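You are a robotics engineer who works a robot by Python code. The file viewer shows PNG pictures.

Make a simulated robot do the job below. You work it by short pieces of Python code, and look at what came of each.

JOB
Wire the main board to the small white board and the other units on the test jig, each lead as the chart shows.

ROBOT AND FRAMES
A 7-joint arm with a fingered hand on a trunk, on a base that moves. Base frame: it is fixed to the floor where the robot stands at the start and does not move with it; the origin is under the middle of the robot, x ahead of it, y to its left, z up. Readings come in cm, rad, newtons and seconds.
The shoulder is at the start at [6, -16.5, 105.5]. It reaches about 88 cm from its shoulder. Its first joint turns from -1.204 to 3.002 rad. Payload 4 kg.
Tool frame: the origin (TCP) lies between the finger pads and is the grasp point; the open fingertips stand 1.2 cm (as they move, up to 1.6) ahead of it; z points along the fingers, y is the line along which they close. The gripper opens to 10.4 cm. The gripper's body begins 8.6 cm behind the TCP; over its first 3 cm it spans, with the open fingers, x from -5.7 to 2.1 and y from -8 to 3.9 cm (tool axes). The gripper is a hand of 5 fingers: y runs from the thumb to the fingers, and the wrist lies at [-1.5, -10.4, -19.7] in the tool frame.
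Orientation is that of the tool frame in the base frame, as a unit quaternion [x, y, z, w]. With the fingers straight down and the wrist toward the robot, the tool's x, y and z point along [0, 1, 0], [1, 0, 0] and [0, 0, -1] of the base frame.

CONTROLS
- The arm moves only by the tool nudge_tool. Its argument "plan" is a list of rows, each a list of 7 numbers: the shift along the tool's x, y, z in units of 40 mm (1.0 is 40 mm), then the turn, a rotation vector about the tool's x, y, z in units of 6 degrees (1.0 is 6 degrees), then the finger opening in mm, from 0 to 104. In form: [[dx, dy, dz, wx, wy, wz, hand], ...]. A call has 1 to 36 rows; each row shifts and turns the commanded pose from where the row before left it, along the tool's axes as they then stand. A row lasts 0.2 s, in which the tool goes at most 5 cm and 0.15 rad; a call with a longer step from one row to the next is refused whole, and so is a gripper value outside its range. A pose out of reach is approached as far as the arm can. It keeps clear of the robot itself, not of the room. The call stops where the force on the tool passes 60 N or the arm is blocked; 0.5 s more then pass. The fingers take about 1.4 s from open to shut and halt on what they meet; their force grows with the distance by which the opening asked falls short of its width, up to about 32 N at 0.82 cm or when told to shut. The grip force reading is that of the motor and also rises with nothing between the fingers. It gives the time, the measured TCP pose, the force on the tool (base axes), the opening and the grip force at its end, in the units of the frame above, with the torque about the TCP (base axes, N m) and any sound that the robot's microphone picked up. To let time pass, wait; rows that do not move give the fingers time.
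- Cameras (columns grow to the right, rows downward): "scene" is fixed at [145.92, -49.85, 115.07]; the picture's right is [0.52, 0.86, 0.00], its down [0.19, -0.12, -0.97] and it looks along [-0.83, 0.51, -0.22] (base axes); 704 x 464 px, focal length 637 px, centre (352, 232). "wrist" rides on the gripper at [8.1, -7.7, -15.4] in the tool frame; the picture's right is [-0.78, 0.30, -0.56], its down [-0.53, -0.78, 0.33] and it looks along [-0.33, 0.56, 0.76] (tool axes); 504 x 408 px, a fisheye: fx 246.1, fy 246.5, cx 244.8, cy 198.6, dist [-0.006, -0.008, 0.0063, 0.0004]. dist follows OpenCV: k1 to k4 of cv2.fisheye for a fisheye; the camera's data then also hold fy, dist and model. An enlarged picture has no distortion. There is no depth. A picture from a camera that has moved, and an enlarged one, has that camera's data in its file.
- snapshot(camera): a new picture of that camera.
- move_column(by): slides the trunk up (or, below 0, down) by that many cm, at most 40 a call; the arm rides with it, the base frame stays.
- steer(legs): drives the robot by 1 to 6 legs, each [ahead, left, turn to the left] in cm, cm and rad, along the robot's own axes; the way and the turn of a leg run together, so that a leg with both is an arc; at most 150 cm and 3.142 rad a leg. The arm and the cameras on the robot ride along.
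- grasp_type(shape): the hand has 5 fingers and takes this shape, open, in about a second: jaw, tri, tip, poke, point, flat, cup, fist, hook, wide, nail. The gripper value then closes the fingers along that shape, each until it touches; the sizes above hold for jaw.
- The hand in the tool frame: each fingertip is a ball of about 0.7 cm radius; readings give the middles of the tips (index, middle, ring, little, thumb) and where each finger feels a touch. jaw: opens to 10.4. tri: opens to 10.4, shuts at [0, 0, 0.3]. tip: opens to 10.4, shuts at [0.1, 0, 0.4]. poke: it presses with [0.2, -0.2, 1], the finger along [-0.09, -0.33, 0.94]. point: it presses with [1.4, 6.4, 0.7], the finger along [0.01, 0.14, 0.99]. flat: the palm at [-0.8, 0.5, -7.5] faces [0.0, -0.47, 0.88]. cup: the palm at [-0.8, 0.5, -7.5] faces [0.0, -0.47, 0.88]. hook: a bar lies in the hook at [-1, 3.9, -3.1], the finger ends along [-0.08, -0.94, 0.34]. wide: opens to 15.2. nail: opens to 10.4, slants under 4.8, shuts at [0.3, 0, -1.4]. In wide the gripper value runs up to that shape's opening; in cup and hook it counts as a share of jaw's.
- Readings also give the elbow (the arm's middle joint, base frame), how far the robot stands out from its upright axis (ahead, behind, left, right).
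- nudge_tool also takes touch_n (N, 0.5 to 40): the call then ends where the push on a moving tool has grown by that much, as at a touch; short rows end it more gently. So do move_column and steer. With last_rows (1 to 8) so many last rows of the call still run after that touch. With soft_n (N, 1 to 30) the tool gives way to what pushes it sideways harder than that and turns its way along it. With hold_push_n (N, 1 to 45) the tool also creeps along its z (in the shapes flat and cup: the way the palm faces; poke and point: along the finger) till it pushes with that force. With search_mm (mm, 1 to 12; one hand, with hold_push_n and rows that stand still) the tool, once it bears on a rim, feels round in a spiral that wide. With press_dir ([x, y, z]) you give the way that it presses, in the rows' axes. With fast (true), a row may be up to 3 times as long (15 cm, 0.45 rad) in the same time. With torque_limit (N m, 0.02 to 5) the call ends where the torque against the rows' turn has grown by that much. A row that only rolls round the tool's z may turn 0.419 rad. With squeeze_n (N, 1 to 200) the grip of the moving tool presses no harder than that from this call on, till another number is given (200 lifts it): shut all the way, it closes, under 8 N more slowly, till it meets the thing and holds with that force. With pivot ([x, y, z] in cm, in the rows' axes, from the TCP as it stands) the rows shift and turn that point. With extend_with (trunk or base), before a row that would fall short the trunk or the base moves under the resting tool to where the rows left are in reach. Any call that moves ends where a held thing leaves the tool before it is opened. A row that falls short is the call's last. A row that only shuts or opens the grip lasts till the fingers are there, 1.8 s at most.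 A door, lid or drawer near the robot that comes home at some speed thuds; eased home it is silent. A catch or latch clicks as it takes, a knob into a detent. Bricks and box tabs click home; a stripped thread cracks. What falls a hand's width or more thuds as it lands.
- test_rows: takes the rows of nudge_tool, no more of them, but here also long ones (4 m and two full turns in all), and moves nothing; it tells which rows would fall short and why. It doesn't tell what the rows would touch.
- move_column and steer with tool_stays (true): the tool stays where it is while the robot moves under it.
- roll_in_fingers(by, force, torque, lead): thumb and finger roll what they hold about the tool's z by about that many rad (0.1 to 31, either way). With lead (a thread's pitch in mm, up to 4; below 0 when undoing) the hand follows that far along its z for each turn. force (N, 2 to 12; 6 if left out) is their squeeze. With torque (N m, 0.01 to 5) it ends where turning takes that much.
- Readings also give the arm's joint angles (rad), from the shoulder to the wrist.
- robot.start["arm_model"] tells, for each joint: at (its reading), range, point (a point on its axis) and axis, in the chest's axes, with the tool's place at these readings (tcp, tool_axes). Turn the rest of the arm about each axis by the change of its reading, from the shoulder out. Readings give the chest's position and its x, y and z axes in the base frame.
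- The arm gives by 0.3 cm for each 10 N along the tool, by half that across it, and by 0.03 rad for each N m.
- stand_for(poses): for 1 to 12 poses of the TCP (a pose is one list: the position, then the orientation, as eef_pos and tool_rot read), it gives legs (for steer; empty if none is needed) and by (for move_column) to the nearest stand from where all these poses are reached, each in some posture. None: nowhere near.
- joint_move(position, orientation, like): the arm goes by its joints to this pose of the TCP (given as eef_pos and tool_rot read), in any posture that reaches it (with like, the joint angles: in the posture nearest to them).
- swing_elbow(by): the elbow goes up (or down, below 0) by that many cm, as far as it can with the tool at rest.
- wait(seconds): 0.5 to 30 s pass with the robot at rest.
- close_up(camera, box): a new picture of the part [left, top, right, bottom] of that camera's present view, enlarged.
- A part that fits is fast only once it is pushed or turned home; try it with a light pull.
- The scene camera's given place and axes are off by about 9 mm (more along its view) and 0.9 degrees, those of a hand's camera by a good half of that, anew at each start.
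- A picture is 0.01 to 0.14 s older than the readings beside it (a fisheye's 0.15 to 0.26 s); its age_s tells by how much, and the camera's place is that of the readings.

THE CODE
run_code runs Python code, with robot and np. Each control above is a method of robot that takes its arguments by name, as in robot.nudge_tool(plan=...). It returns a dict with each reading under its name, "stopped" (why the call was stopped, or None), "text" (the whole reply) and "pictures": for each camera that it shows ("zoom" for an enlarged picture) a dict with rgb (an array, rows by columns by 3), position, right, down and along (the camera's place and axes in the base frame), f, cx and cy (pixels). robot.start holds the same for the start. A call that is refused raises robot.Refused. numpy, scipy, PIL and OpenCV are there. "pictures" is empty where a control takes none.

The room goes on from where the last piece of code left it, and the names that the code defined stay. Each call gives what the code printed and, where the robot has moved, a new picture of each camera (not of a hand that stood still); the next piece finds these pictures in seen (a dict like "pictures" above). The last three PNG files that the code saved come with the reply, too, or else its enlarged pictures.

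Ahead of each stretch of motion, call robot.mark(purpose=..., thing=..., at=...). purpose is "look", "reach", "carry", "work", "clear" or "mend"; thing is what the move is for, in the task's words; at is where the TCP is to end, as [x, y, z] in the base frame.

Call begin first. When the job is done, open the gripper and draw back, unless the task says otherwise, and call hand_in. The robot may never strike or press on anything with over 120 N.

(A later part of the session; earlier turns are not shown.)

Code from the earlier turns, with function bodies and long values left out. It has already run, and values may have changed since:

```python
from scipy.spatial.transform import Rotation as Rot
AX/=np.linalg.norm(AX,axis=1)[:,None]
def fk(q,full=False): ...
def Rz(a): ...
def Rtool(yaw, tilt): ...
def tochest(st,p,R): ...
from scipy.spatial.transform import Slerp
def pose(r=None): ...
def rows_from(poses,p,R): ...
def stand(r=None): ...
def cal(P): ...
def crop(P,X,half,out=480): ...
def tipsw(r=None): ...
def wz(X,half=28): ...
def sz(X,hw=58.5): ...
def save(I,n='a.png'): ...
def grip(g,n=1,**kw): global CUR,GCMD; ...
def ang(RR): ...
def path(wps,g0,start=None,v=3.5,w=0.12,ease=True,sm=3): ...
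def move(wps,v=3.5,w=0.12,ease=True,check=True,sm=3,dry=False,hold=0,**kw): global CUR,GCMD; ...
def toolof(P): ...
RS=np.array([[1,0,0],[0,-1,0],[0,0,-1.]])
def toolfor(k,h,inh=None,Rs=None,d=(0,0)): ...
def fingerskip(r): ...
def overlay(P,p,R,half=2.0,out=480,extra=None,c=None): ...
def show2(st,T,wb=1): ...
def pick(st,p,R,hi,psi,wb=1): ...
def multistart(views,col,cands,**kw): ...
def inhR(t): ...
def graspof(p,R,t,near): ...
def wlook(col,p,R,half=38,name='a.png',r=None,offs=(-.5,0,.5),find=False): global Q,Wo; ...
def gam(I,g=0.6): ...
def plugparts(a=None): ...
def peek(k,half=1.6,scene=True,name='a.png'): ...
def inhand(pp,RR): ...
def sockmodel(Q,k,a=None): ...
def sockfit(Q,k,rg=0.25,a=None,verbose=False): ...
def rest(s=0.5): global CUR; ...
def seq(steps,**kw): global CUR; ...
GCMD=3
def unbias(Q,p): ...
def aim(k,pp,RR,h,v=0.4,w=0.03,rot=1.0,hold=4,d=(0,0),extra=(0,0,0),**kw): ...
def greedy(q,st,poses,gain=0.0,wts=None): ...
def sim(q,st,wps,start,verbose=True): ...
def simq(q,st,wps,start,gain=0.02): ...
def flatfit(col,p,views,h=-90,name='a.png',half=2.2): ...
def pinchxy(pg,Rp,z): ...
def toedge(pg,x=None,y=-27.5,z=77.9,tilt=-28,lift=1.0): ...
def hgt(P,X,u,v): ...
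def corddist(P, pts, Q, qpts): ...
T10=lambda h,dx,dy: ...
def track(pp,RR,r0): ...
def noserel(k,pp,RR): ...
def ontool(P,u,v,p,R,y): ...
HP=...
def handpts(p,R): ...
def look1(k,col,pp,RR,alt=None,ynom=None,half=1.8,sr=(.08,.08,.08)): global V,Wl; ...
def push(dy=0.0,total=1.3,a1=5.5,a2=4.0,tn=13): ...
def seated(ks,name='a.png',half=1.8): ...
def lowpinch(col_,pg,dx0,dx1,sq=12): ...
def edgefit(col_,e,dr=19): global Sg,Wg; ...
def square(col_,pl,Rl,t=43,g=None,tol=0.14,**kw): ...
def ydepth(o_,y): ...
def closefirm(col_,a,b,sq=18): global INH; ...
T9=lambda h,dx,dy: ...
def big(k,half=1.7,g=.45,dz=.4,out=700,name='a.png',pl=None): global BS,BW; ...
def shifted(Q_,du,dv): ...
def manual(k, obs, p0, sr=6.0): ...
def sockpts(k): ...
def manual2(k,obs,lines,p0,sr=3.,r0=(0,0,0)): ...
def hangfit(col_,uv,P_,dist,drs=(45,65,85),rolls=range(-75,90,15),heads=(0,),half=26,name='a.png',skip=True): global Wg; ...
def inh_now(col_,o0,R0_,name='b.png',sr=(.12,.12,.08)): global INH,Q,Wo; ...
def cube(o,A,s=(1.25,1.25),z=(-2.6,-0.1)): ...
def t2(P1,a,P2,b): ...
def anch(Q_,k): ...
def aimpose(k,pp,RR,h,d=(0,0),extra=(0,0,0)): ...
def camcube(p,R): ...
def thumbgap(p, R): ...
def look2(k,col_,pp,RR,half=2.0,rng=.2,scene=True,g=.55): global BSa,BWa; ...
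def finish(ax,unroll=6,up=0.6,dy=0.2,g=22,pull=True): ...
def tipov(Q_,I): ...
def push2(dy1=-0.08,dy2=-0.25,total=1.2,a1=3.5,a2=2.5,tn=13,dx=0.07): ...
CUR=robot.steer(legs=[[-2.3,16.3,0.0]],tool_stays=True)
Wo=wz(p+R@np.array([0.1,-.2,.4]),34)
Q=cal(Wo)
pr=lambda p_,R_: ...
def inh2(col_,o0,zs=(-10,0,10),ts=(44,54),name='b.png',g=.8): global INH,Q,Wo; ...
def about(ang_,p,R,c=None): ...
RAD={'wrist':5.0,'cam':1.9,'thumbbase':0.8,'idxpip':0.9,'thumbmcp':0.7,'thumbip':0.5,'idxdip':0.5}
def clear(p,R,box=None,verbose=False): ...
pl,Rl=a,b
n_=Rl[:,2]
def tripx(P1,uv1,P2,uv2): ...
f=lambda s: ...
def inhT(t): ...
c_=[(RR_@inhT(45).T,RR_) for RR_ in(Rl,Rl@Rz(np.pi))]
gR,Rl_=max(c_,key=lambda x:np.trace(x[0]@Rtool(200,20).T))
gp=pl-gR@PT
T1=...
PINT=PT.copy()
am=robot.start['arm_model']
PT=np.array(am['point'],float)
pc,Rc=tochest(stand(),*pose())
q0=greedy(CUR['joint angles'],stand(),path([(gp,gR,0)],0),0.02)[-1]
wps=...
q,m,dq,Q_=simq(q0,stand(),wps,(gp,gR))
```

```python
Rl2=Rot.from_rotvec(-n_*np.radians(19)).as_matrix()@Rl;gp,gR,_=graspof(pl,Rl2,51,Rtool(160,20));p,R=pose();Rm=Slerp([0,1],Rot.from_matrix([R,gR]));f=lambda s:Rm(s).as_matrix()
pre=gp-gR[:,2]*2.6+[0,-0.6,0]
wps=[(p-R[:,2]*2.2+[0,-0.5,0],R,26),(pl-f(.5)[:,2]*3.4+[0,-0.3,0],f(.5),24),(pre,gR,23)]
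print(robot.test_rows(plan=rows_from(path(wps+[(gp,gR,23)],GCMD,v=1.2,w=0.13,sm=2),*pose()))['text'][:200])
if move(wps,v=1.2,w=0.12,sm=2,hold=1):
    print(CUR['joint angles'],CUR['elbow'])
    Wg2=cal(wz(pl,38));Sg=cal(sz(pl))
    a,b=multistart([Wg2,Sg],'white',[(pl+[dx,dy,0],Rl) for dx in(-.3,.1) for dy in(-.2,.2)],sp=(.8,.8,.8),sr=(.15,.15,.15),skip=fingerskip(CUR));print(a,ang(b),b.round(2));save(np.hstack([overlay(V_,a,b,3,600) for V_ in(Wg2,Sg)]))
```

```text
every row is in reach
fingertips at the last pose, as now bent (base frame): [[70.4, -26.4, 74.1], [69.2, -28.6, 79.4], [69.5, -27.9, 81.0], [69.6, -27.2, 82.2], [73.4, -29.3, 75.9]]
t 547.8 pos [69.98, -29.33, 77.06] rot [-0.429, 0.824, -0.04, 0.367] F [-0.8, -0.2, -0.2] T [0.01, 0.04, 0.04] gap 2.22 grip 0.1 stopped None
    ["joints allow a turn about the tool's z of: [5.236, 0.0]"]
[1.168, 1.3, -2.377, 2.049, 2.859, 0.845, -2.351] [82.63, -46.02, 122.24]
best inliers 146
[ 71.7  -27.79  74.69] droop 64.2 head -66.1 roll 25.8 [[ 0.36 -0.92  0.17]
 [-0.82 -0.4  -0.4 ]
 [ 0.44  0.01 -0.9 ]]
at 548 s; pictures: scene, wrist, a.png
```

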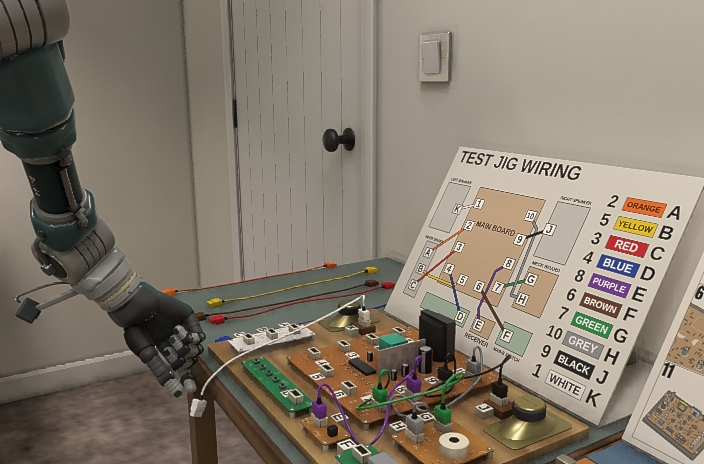

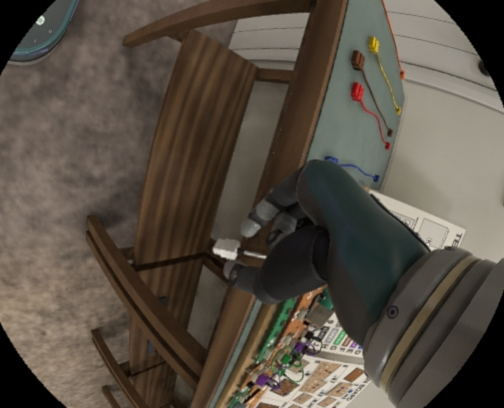

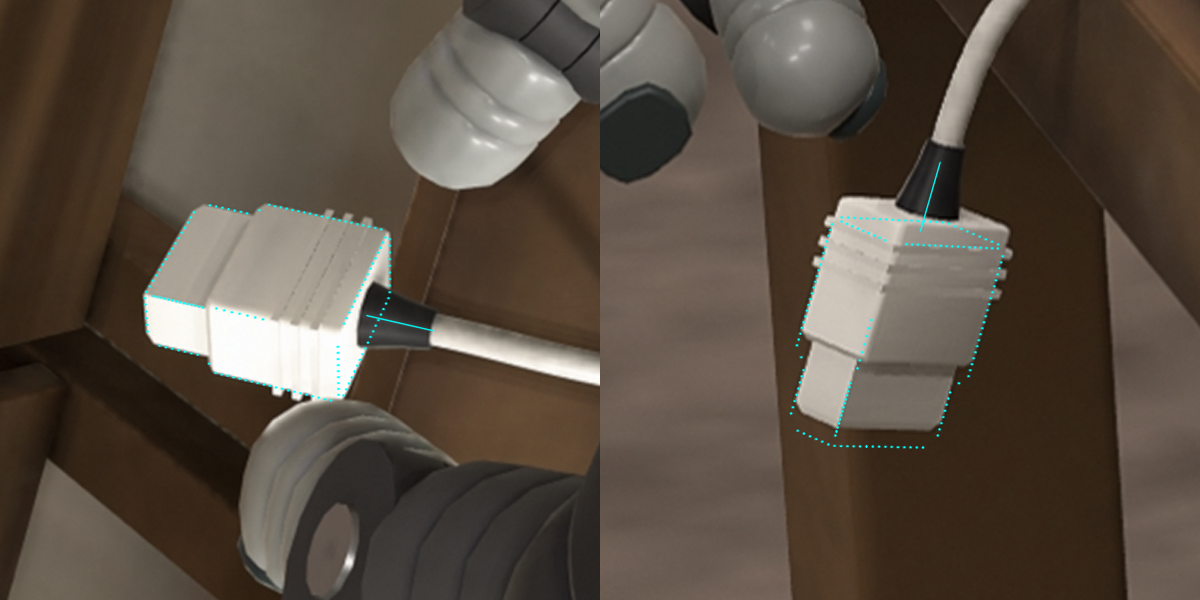

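```python
pl=np.array([71.66,-27.88,74.84]);Rl=b;n_=Rl[:,2]
Rl2=Rot.from_rotvec(-n_*np.radians(18)).as_matrix()@Rl;gp,gR,_=graspof(pl,Rl2,51,pose()[1]);gp=gp-gR[:,1]*0.1;print(clear(gp+gR[:,1]*0.3,gR))
move([(gp-gR[:,2]*1.3,gR,23),(gp,gR,23)],v=0.5,ease=False,hold=2,touch_n=3)
print(CUR['joint angles']);a,b,o_,Ri_=wlook('white',pl,Rl,offs=(-.3,0,.3),name='b.png')
Sg=cal(sz(pl));i_,t_=tipsw();save(overlay(Sg,a,b,3.2,600,tipov))
```

```text
[(np.float64(-0.18), 'idxpip'), (np.float64(0.12), 'ringlow2'), (np.float64(0.16), 'midlow')]
t 549.1 pos [70.32, -28.64, 76.44] rot [-0.415, 0.82, -0.049, 0.39] F [1.3, -1.6, -0.5] T [0.04, 0.05, 0.02] gap 2.24 grip 0.1 stopped stopped in row 4: the force on the tool changed by as much as was asked; the commanded pose now lies on the row's line, as far along as the tool got
    ['touch: [-, [-1.21, 3.46, -3.0], -, -, -]', "joints allow a turn about the tool's z of: [5.236, 0.0]", "stopped in row 4: the force on the tool changed by as much as was asked; the commanded pose now lies on the row's line, as far along as the tool got"]
[1.243, 1.183, -2.513, 2.007, 2.857, 0.942, -2.241]
best inliers 105
[ 71.18 -28.14  75.12] droop 63.6 head -66.6 roll 26.4 in tool [-0.04  0.16  1.78] axes x [ 0.2  -0.94 -0.27] z [ 0.77 -0.02  0.64]
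at 549 s; pictures: scene, wrist, b.png, a.png
```

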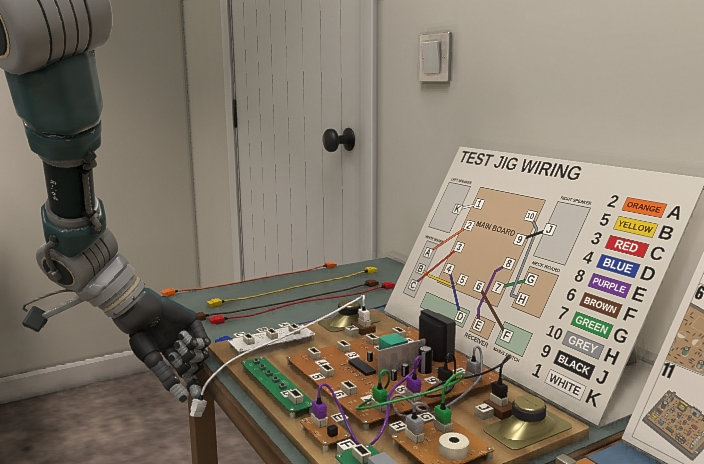

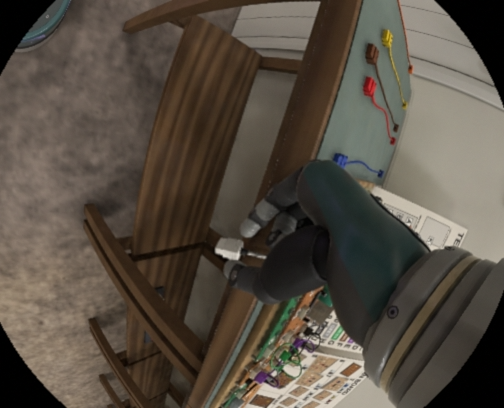

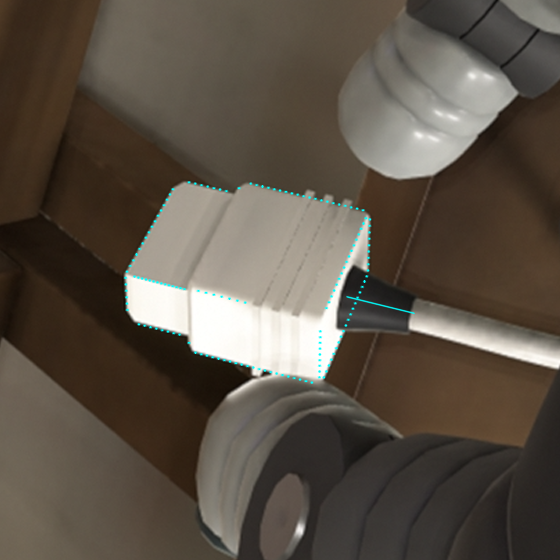

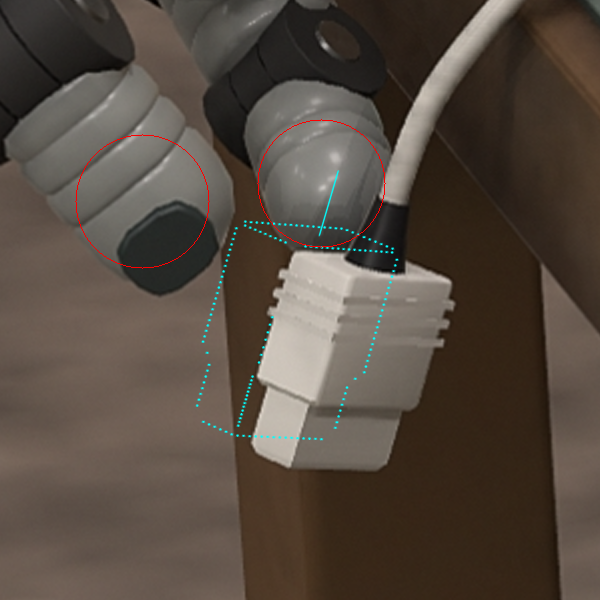

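```python
p,R=pose();print('contact',p+R@np.array([-1.21,3.46,-3.0]))
R5=Rot.from_quat([0.788,-0.317,-0.517,-0.111]).as_matrix();print('earlier thumb contact',np.array([71.72,-28.22,75.41])+R5@np.array([-0.62,-3.04,0.44]))
HP['midpip']=(-1.21,3.46,-3.0);handpts(p,R)
Wg2=cal(wz(pl,38));a,b=multistart([Wg2,Sg],'white',[(pl+[dx,dy,0],Rl) for dx in(-.1,.1) for dy in(-.1,.1)],sp=(.8,.8,.8),sr=(.15,.15,.15),skip=fingerskip(CUR));print(a,ang(b))
X=p+[-1,1,1.5];save(np.hstack([overlay(Sg,a,b,3,600),crop(cal(sz(X)),X,5,600)['rgb']]))
```

```text
contact [ 66.48 -26.25  77.84]
earlier thumb contact [ 73.09 -25.41  75.3 ]
  ringlow   [ 69.  -26.3  79.9]
  ringlow2  [ 67.8 -24.9  79.5]
  litlow    [ 69.1 -25.3  81.3]
  litlow2   [ 67.9 -24.   81.1]
  litback   [ 67.5 -24.   82.2]
  litmcp    [ 64.9 -24.5  84.2]
  midlow    [ 67.  -26.5  78.3]
  idxpip    [ 65.7 -27.   76.8]
  thumbbase [ 68.  -35.2  82. ]
  cam       [ 62.  -43.2  85.3]
  wrist     [ 64.1 -39.1  95.2]
  thumbip   [ 70.5 -31.4  78.1]
  thumbmcp  [ 69.8 -33.4  80.3]
  idxdip    [ 67.8 -27.8  75.6]
  midpip    [ 66.5 -26.2  77.8]
best inliers 164
[ 71.5  -27.67  74.75] droop 63.6 head -65.8 roll 26.4
at 549 s; pictures: a.png
```

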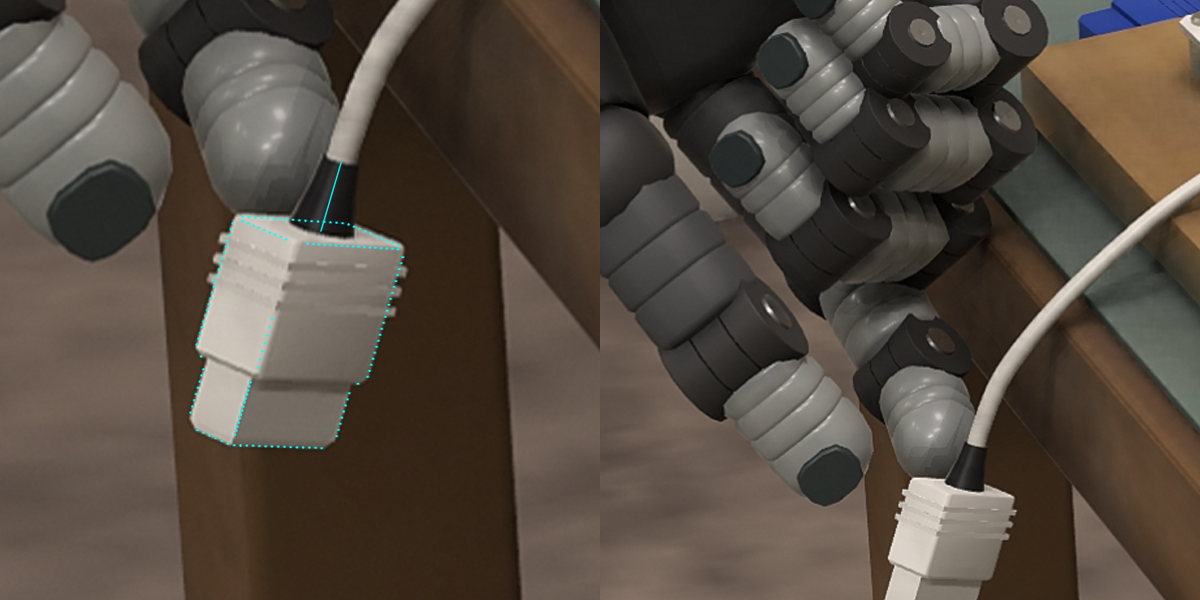

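```python
pl=(a+pl)/2;Rl=b;n_=Rl[:,2];RAD['midpip']=0.85;HP['ringpip']=(-2.9,3.2,-3.4);RAD['ringpip']=0.8;HP['litpip']=(-4.6,2.9,-4.2);RAD['litpip']=0.75
Rl2=Rot.from_rotvec(n_*np.radians(3)).as_matrix()@Rl
c_=[(RR_@inhT(46).T,RR_) for RR_ in(Rl2,Rl2@Rz(np.pi))];gR,Rl_=max(c_,key=lambda x:np.trace(x[0]@Rtool(200,20).T));gp=pl-gR@PINT;print(gR[:,1].round(2),clear(gp,gR))
p,R=pose();Rm=Slerp([0,1],Rot.from_matrix([R,gR]));f=lambda s:Rm(s).as_matrix();pre=gp-gR[:,2]*2.2+[0,-0.2,0]
wps=[(p+[0,-0.9,0.5],f(.12),23),(pl-f(.5)[:,2]*3.2+[0,-0.3,0],f(.5),22),(pre,gR,21)]
print([clear(w[0],w[1]) for w in wps]);q,m,dq,Q_=simq(CUR['joint angles'],stand(),wps,pose());print(q.round(2),m,dq)
robot.mark(purpose='mend',thing='white lead, second plug (grip on its flat faces)',at=[float(x) for x in gp])
if move(wps,v=1.2,w=0.12,sm=2,hold=1):
    print(CUR['joint angles'],CUR['elbow'])
    Wg2=cal(wz(pl,38));Sg=cal(sz(pl))
    a,b=multistart([Wg2,Sg],'white',[(pl+[dx,dy,0],Rl) for dx in(-.1,.1) for dy in(-.1,.1)],sp=(.8,.8,.8),sr=(.15,.15,.15),skip=fingerskip(CUR));print(a,ang(b),b.round(2));save(np.hstack([overlay(V_,a,b,3,600) for V_ in(Wg2,Sg)]))
```

```text
[-0.93 -0.36 -0.01] [(np.float64(1.17), 'ringlow'), (np.float64(1.67), 'ringlow2'), (np.float64(1.73), 'ringpip')]
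[[(np.float64(1.36), 'midpip'), (np.float64(1.36), 'ringpip'), (np.float64(2.13), 'ringlow2')], [(np.float64(2.8), 'ringpip'), (np.float64(3.0), 'midpip'), (np.float64(3.2), 'ringlow2')], [(np.float64(3.27), 'thumbip'), (np.float64(3.39), 'ringlow'), (np.float64(3.79), 'ringpip')]]
[ 1.07  1.36 -2.05  1.46  2.66 -0.8  -2.8 ] 0.02625364636557137 0.18426144054395577
t 551.8 pos [71.87, -28.56, 77.35] rot [0.813, -0.556, -0.136, -0.104] F [-0.3, 0.6, 1.0] T [0.01, 0.02, -0.01] gap 2.1 grip 0.0 stopped None
    ["joints allow a turn about the tool's z of: [0.349, -2.793]"]
[1.023, 1.384, -1.974, 1.478, 2.608, -0.801, -2.765] [83.27, -48.81, 122.88]
best inliers 126
[ 71.61 -27.7   74.8 ] droop 62.3 head -65.2 roll 27.7 [[ 0.37 -0.91  0.19]
 [-0.8  -0.42 -0.42]
 [ 0.46  0.01 -0.89]]
at 552 s; pictures: scene, wrist, a.png
```

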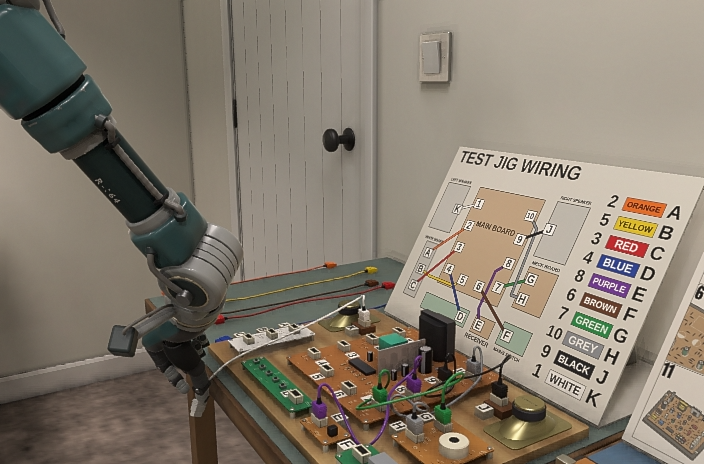

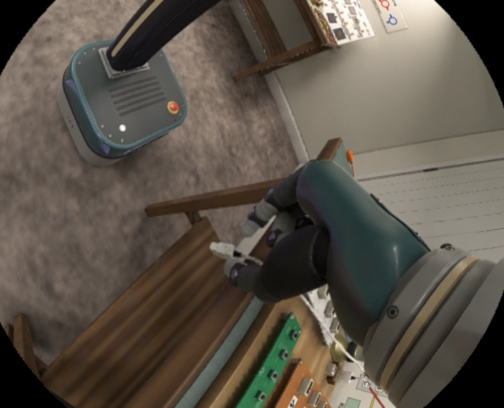

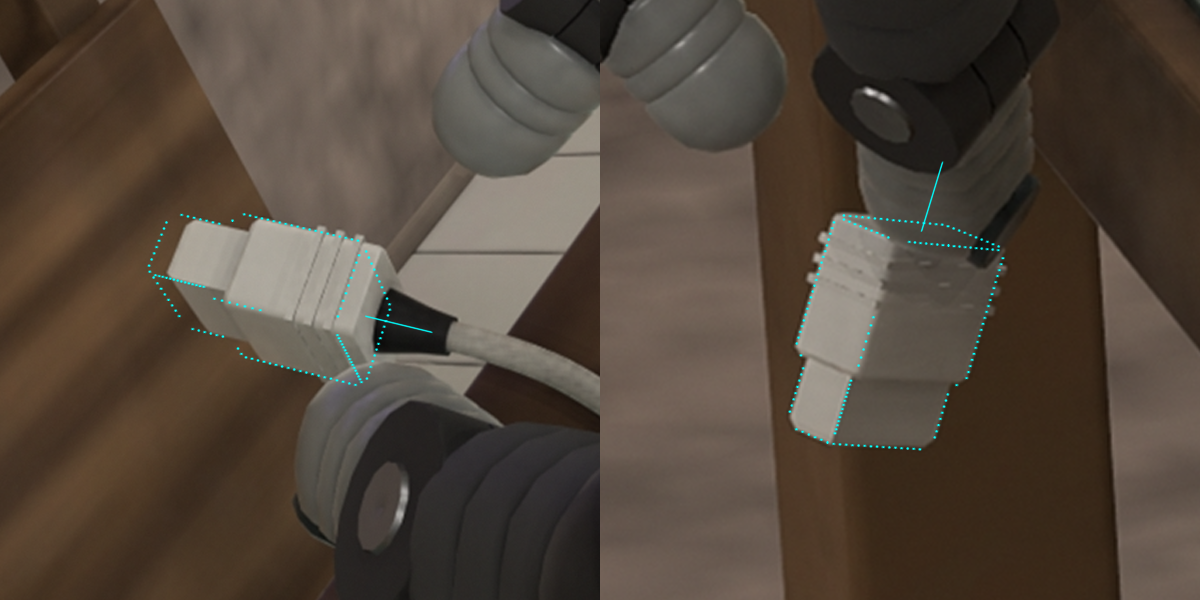

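```python
def wfix(col_,p0,R0_,name='b.png',g=.8,half=36):
    """wrist fit with the depth held at that of p0"""
    global Wo,Q
    Wo=wz(p0,half);Q=cal(Wo);d=p0-Q['position'];d/=np.linalg.norm(d);tp_,tR_=toolof(Wo)
    a,b=multistart([Q],col_,[(p0+np.array(Q['right'])*u+np.array(Q['down'])*v,R0_) for u in(-.2,0,.2) for v in(-.12,.12)],sp=(.6,.6,.6),sr=(.12,.12,.12),rngs=(.25,.15,.1,.07),skip=fingerskip(CUR),prior=lambda a,b:[(a-p0)@d/0.02])
    print(a,'in tool',tR_.T@(a-tp_),'axes',(tR_.T@b).T.round(2).tolist());save(np.hstack([gam(overlay(Q,a,b,2.4,500),g),gam(crop(Q,a,2.4,500)['rgb'],g)]),name);return a,b,tR_.T@(a-tp_),tR_.T@b
a,b,o_,Ri_=wfix('white',a,b,name='c.png')
p,R=pose();move([(p+R@(o_-PINT),R,19)],v=0.6,ease=False,hold=3,touch_n=3)
a,b,o_,Ri_=wfix('white',a,b)
Sg=cal(sz(a));i_,t_=tipsw();save(overlay(Sg,a,b,3.2,600,tipov))
```

```text
best inliers 81
[ 71.54 -27.58  74.94] in tool [ 0.08 -0.06  2.55] axes [[0.68, -0.06, -0.73], [0.05, 1.0, -0.05], [0.73, -0.0, 0.68]]
t 553.5 pos [71.65, -27.84, 75.44] rot [0.813, -0.557, -0.136, -0.104] F [-0.5, 0.7, -1.3] T [0.01, -0.01, -0.02] gap 1.92 grip 0.0 stopped None
    ['mean force: [-0.01, 0.14, 0.34]', "joints allow a turn about the tool's z of: [0.349, -2.967]"]
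best inliers 78
[ 71.6  -27.67  74.83] in tool [ 0.12 -0.08  0.53] axes [[0.67, -0.06, -0.74], [0.05, 1.0, -0.04], [0.74, -0.01, 0.67]]
at 553 s; pictures: scene, wrist, c.png, b.png, a.png
```

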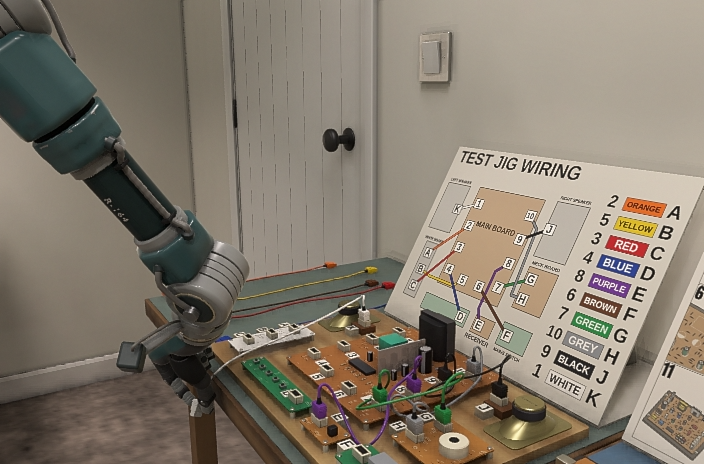

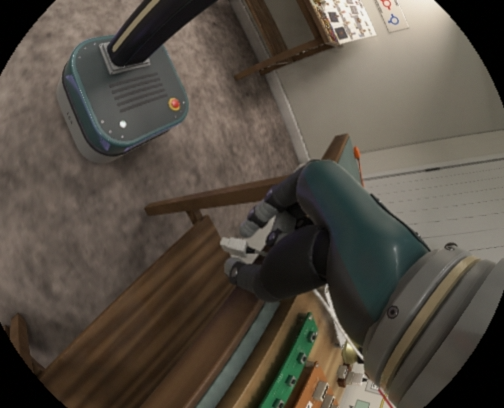

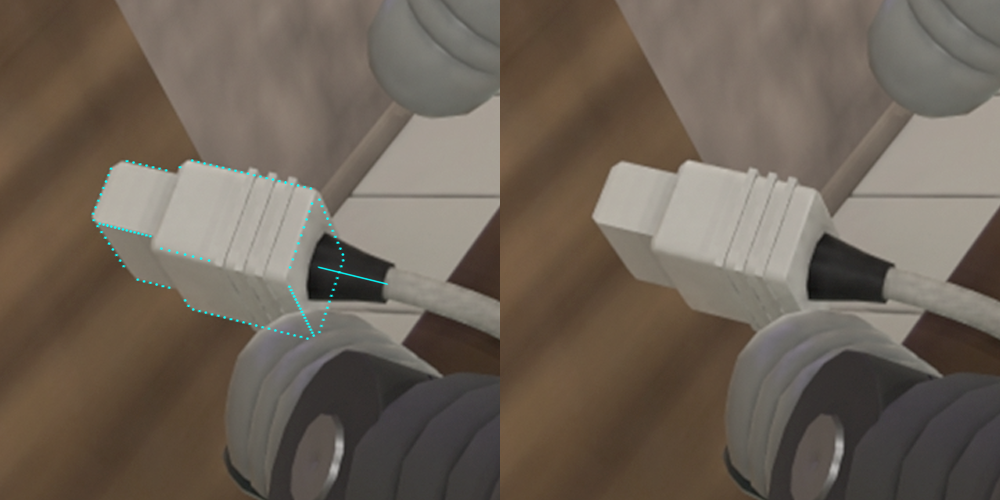

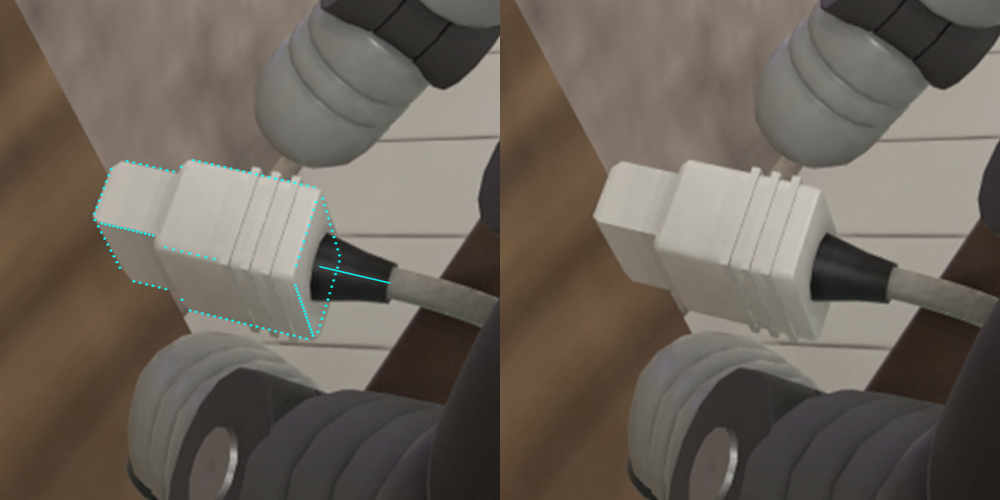

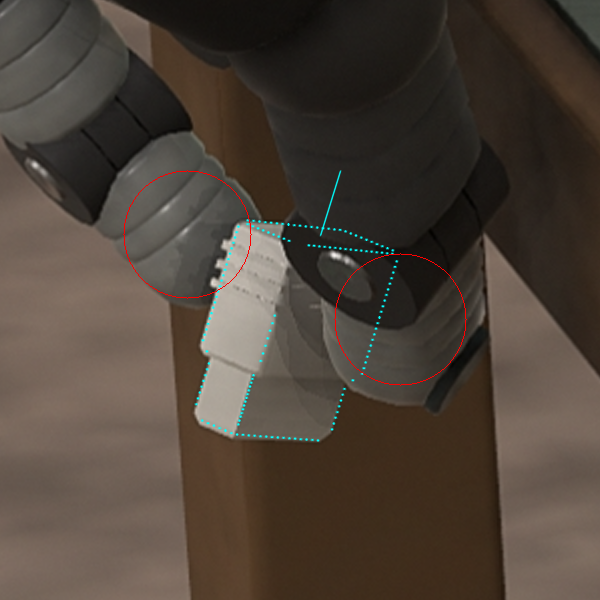

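```python
grip(0,squeeze_n=6);grip(0,n=2,squeeze_n=10);t=np.array(CUR['fingertips']);print(t[0],t[4])
p,R=pose();a,b,o_,Ri_=wfix('white',p+R@np.array([0.1,-0.08,0.45]),b);INH=(o_,Ri_)
for Rs in (RS,RS@Rz(np.pi)):
    tp,tR=toolfor('1',0.25,Rs=Rs)
    if tR[1,1]>0:T1=(tp,tR);RS1=Rs
print(T1[0],T1[1].round(2))
wps=[(p+[0,-0.6,6],R,0),([70.5,-23,90],Rtool(185,36),0),([69,-12,98],Rtool(145,43),0),([72,-2,99],Rtool(105,46),0),(T1[0]+[-0.5,0,11],T1[1],0),(T1[0]+[0,0,3],T1[1],0)]
q,m,dq,Q_=simq(CUR['joint angles'],stand(),wps,pose());print(m,dq);print(Q_[::2].round(2))
print(robot.test_rows(plan=rows_from(path(wps,GCMD,v=2.6,w=0.11,sm=4),*pose()))['text'][:200])
```

```text
t 554.8 pos [71.67, -27.84, 75.45] rot [0.812, -0.558, -0.135, -0.105] F [0.1, -0.5, -0.8] T [-0.01, 0.0, 0.03] gap 0.45 grip 6.5 stopped None
    ['mean force: [0.08, 0.24, 0.19]', 'touch: [[0.06, 0.24, 0.4], -, -, -, [-0.04, -0.67, 0.35]]', "joints allow a turn about the tool's z of: [0.349, -2.967]"]
t 555.6 pos [71.67, -27.84, 75.45] rot [0.812, -0.558, -0.136, -0.103] F [-0.6, -1.6, 0.3] T [-0.01, -0.03, -0.02] gap 0.32 grip 9.9 stopped None
    ['mean force: [0.01, 0.36, 0.17]', 'touch: [[0.09, 0.31, 0.4], -, -, -, [-0.07, -0.65, 0.35]]', "joints allow a turn about the tool's z of: [0.349, -2.967]"]
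[0.02 0.63 0.34] [ 0.03 -1.2   0.36]
best inliers 76
[ 71.87 -27.64  74.95] in tool [ 0.14 -0.35  0.4 ] axes [[0.7, -0.03, -0.72], [0.07, 1.0, 0.03], [0.71, -0.07, 0.7]]
[76.46  0.35 83.08] [[-0.7   0.03  0.72]
 [ 0.07  1.    0.03]
 [-0.71  0.07 -0.7 ]]
0.1204407214181984 1.3086338287202943
[[ 0.88  1.36 -1.8   1.44  2.57 -0.82 -2.74]
 [ 0.9   1.49 -1.72  1.6   2.51 -0.82 -2.64]
 [ 0.9   1.61 -1.66  1.74  2.64 -0.69 -2.68]
 [ 0.94  1.67 -1.64  1.87  2.74 -0.48 -2.64]
 [ 0.89  1.67 -1.52  1.98  2.52 -0.21 -2.25]
 [ 0.58  1.63 -1.14  2.06  0.65 -0.18 -0.22]
 [ 0.68  1.52 -1.13  2.08  0.38 -0.5   0.15]
 [ 0.72  1.37 -1.08  2.03  0.33 -0.8   0.26]
 [ 0.78  1.19 -1.04  1.91  0.29 -1.06  0.32]
 [ 0.8   1.04 -1.03  1.74  0.19 -1.22  0.42]
 [ 0.76  0.92 -1.03  1.54  0.07 -1.22  0.56]
 [ 0.71  0.85 -1.05  1.39 -0.01 -1.14  0.64]]
every row is in reach
fingertips at the last pose, as now bent (base frame): [[76.4, 1.0, 85.8], [72.6, -0.2, 90.7], [73.2, -0.7, 92.3], [73.7, -0.8, 93.5], [76.4, -0.9, 85.8]]
at 556 s; pictures: scene, wrist, b.png
```

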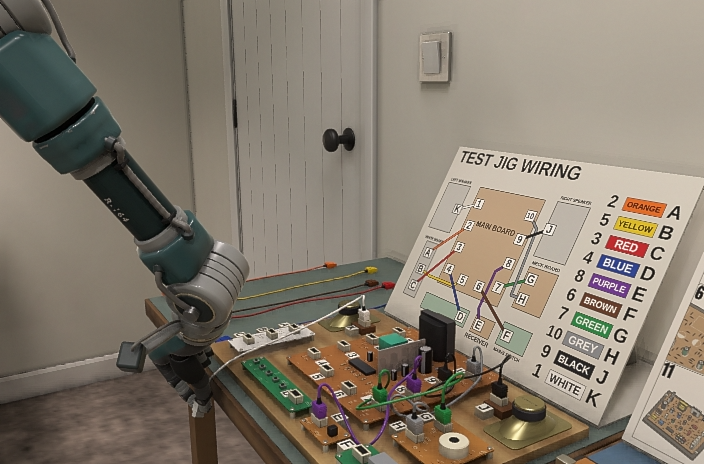

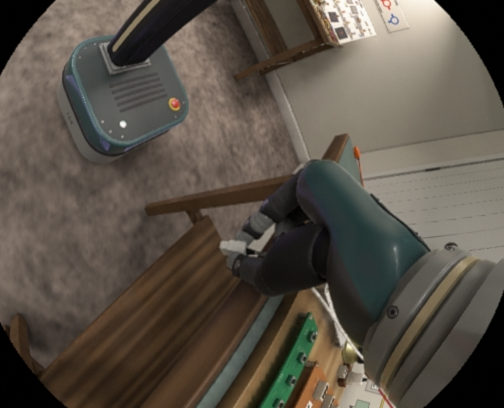

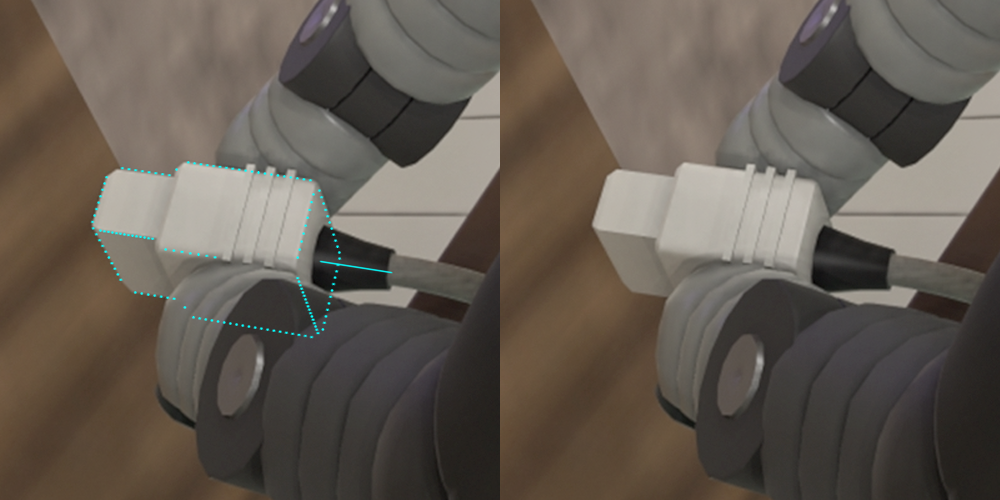

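```python
INH=(np.array([0.08,-0.27,0.5]),INH[1]);T1=toolfor('1',0.25,Rs=RS1)
for t1_,t2_ in ((36,43),(20,20),(10,10),(5,20),(50,60),(55,70)):
    wps=[(p+[0,-0.6,6],R,0),([70.5,-23,90],Rtool(180,t1_),0),([69,-12,98],Rtool(145,t2_),0),([72,-2,99],Rtool(105,40),0),(T1[0]+[-0.5,0,11],T1[1],0),(T1[0]+[0,0,3],T1[1],0)]
    q,m,dq,Q_=simq(CUR['joint angles'],stand(),wps,pose());print(t1_,t2_,q.round(2),round(m,2),round(dq,2),np.abs(Q_[:,5]).min().round(2))
```

```text
36 43 [ 0.61  0.8  -0.89  1.37 -0.09 -1.12  0.57] 0.11 1.5 0.04
20 20 [ 0.87  0.88 -1.33  1.37  0.05 -1.12  0.8 ] 0.26 0.29 0.56
10 10 [ 0.91  0.89 -1.4   1.37  0.07 -1.12  0.83] 0.26 0.25 0.67
5 20 [ 0.89  0.89 -1.37  1.37  0.07 -1.12  0.81] 0.26 0.29 0.57
50 60 [ 3.48  2.75 -3.26  1.37  2.73  1.   -3.12] -1.53 0.7 0.04
55 70 [ 1.46  0.77 -2.32  1.37  6.63 -1.04 -5.  ] -3.91 0.51 0.36
at 556 s; pictures: none, as the robot has not moved
```

```python
robot.mark(purpose='carry',thing='white lead, second plug to socket 1',at=[float(x) for x in T1[0]])
wps=[(p+[0,-0.4,6],R,0),([70.5,-22,90],Rtool(180,20),0),([69,-11,98],Rtool(145,20),0),([71.5,-1.5,99],Rtool(105,40),0),(T1[0]+[-0.8,0.5,11],T1[1],0)]
move(wps,v=2.6,w=0.11,sm=4);print(CUR['joint angles'],CUR['fingertips'][0],CUR['fingertips'][4])
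c=np.array([73,-3,86.]);save(crop(cal(sz(c,90)),c,13,800)['rgb'])
```

```text
t 561.2 pos [75.27, 0.75, 94.09] rot [0.023, 0.919, 0.03, 0.391] F [0.0, -0.2, -0.2] T [0.01, 0.02, 0.01] gap 0.31 grip 9.7 stopped None
    ['touch: [[0.08, 0.31, 0.39], -, -, -, [-0.04, -0.72, 0.29]]', "joints allow a turn about the tool's z of: [2.094, -2.269]"]
[1.056, 0.972, -1.428, 1.552, 0.185, -1.244, 0.733] [0.02, 0.63, 0.34] [0.03, -1.2, 0.36]
at 561 s; pictures: scene, wrist, a.png
```

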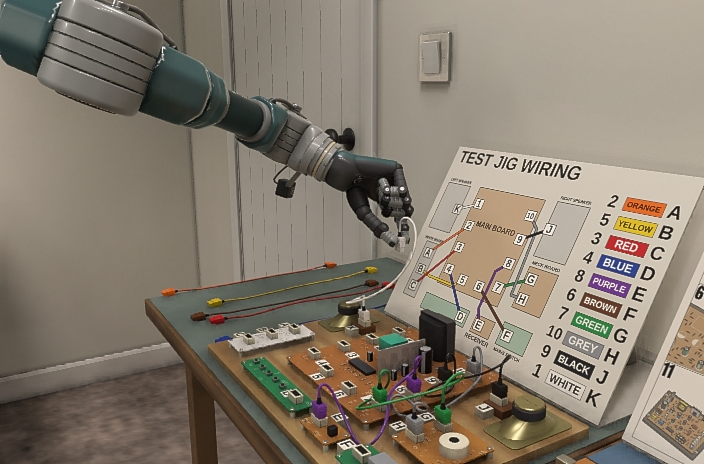

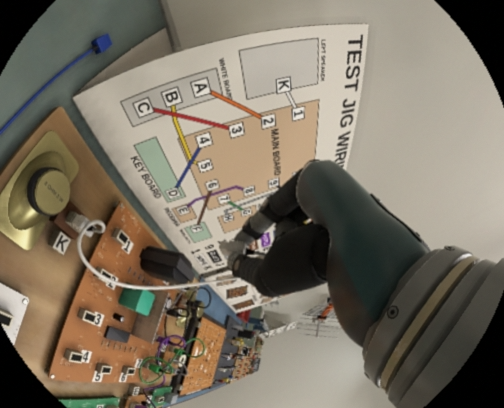

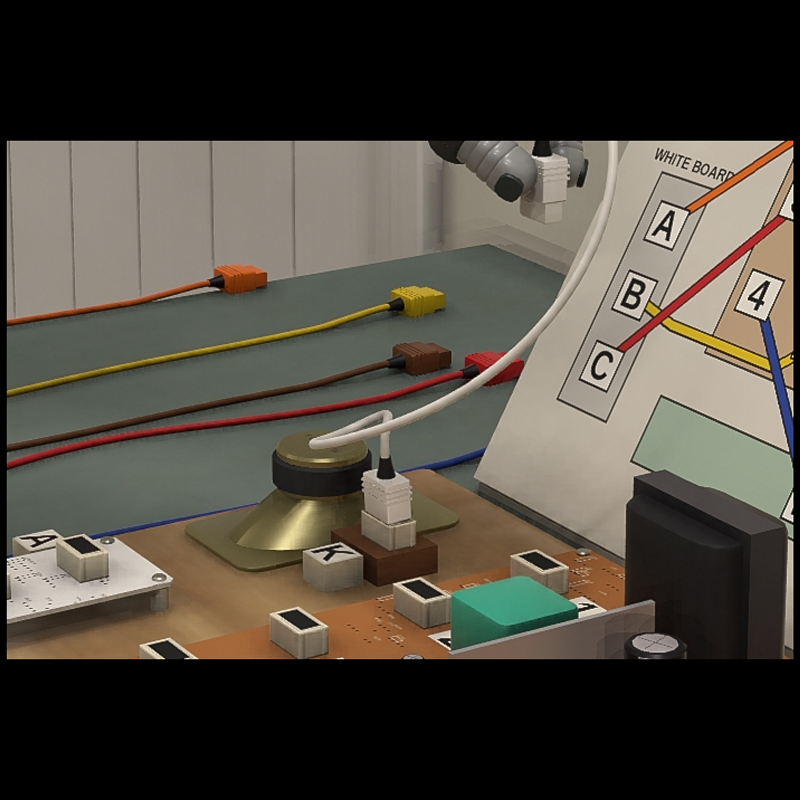

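```python
S=cal(seen['scene']);W=cal(seen['wrist'])
print(corddist(W,[(103,226),(90,229),(80,240),(82,255),(95,272),(120,283),(160,288),(200,285),(228,278)],S,[(364,298),(360,296),(345,303),(350,303),(375,294),(395,280),(411,257),(417,235),(414,220),(405,218)]).round(1))
p,R=pose();a,b,o_,Ri_=wfix('white',p+R@INH[0],R@INH[1])
big('K',half=2.2,g=.8,dz=.7)
```

```text
[[70.4 -1.9 84.3  0. ]
 [69.4 -2.8 84.1  0.1]
 [69.5 -3.8 83.6  0.1]
 [70.  -4.7 83.9  0.1]
 [71.4 -5.3 84.6  0.1]
 [73.3 -5.1 85.7  0.1]
 [76.8 -3.9 87.3  0.1]
 [79.2 -2.1 89.9  0.1]
 [79.8 -0.7 92.1  0.2]]
best inliers 41
[75.51  0.51 93.47] in tool [ 0.15 -0.3   0.62] axes [[0.56, -0.01, -0.83], [0.14, 0.99, 0.07], [0.82, -0.16, 0.55]]
at 561 s; pictures: b.png, a.png
```

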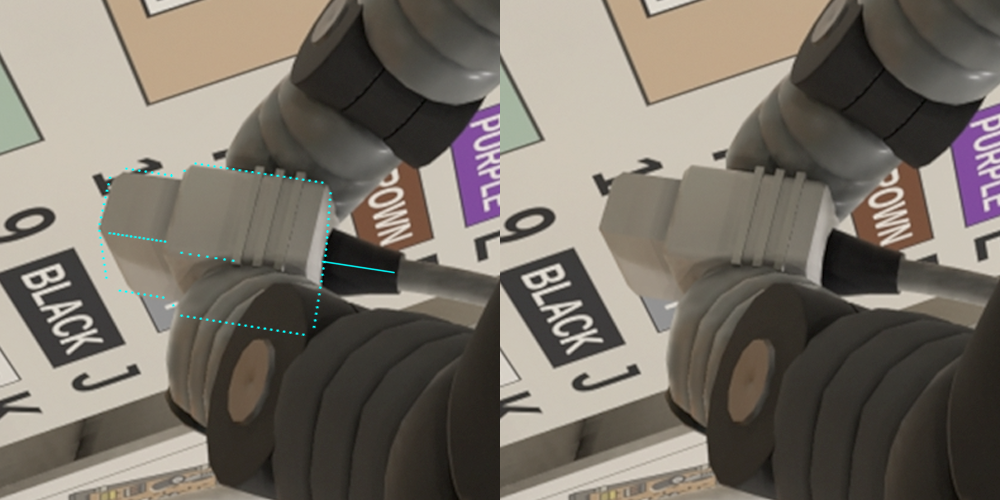

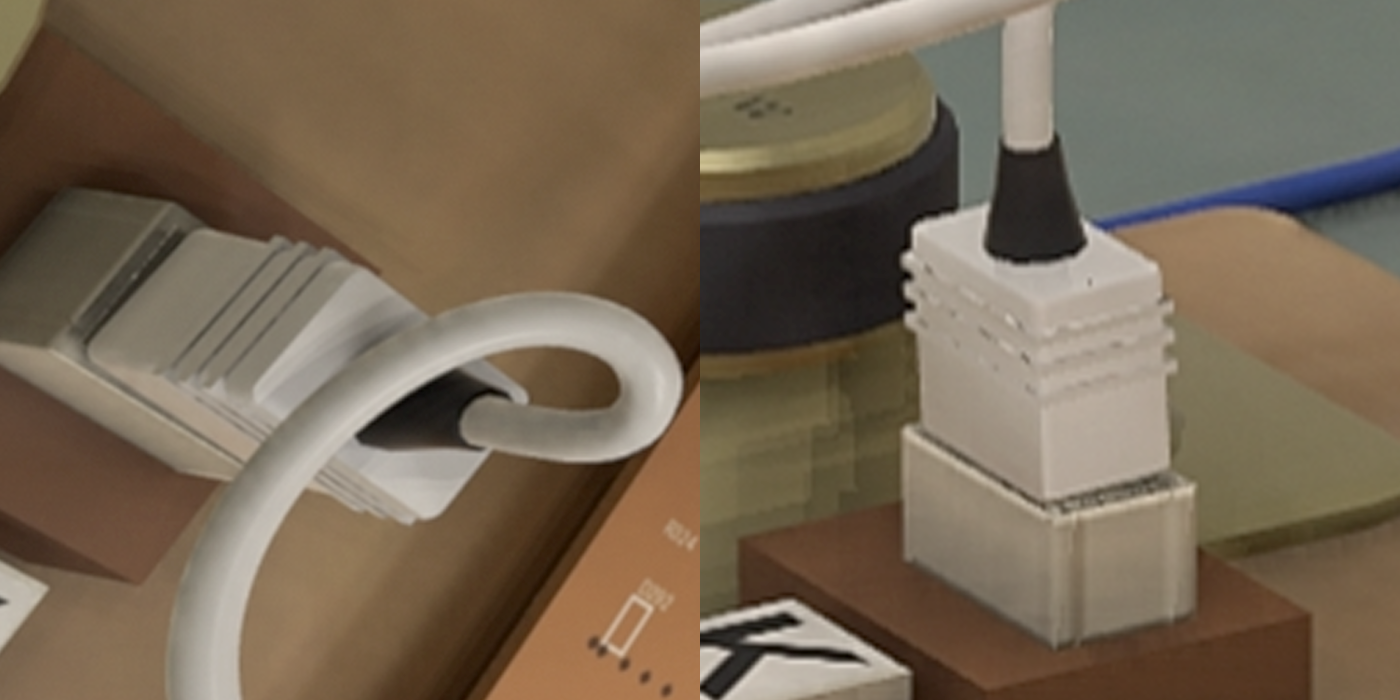

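```python
grip(0,n=1,squeeze_n=12)
INH=(np.array([0.15,-0.27,0.55]),Rot.from_rotvec([0,0,0.04]).as_matrix()@Ri_);T1=toolfor('1',3.0,Rs=RS1);print(T1[0],T1[1].round(2))
move([(T1[0]+[0,0.5,3.5],T1[1],0),(*T1,0)],v=1.4,w=0.06,sm=3,hold=2);print(CUR['joint angles'],CUR['fingertips'][0],CUR['fingertips'][4])
p,R=pose();a,b,o_,Ri_=wfix('white',p+R@INH[0],R@INH[1])
c=np.array([76,-2,84.]);save(np.hstack([crop(cal(wz(c,90)),c,8,700)['rgb'],crop(cal(sz(c,70)),c,8,700)['rgb']]))
```

```text
t 561.8 pos [75.24, 0.76, 94.1] rot [0.027, 0.919, 0.028, 0.392] F [0.5, 0.1, -0.1] T [-0.01, 0.01, -0.02] gap 0.32 grip 12.2 stopped None
    ['mean force: [0.03, -0.06, -0.19]', 'touch: [[0.08, 0.3, 0.38], -, -, -, [0.17, -0.59, 0.28]]', "joints allow a turn about the tool's z of: [2.094, -2.269]"]
[76.26  0.23 85.88] [[-0.56 -0.01  0.83]
 [ 0.1   0.99  0.07]
 [-0.83  0.12 -0.55]]
t 564.0 pos [76.2, 0.32, 85.84] rot [0.024, 0.881, 0.057, 0.469] F [0.8, 0.0, 0.2] T [0.05, -0.02, -0.03] gap 0.28 grip 11.6 stopped None
    ['mean force: [-0.2, 0.18, 0.22]', 'touch: [[0.07, 0.24, 0.37], -, -, -, [0.05, -0.57, 0.28]]', "joints allow a turn about the tool's z of: [1.396, -2.094]"]
[0.925, 0.843, -1.531, 1.346, -0.106, -1.225, 0.92] [0.16, 0.82, 0.42] [0.1, -1.06, 0.18]
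best inliers 32
[76.56  0.1  85.14] in tool [ 0.15 -0.25  0.58] axes [[0.55, 0.1, -0.83], [0.07, 0.98, 0.16], [0.83, -0.15, 0.54]]
at 564 s; pictures: scene, wrist, b.png, a.png
```

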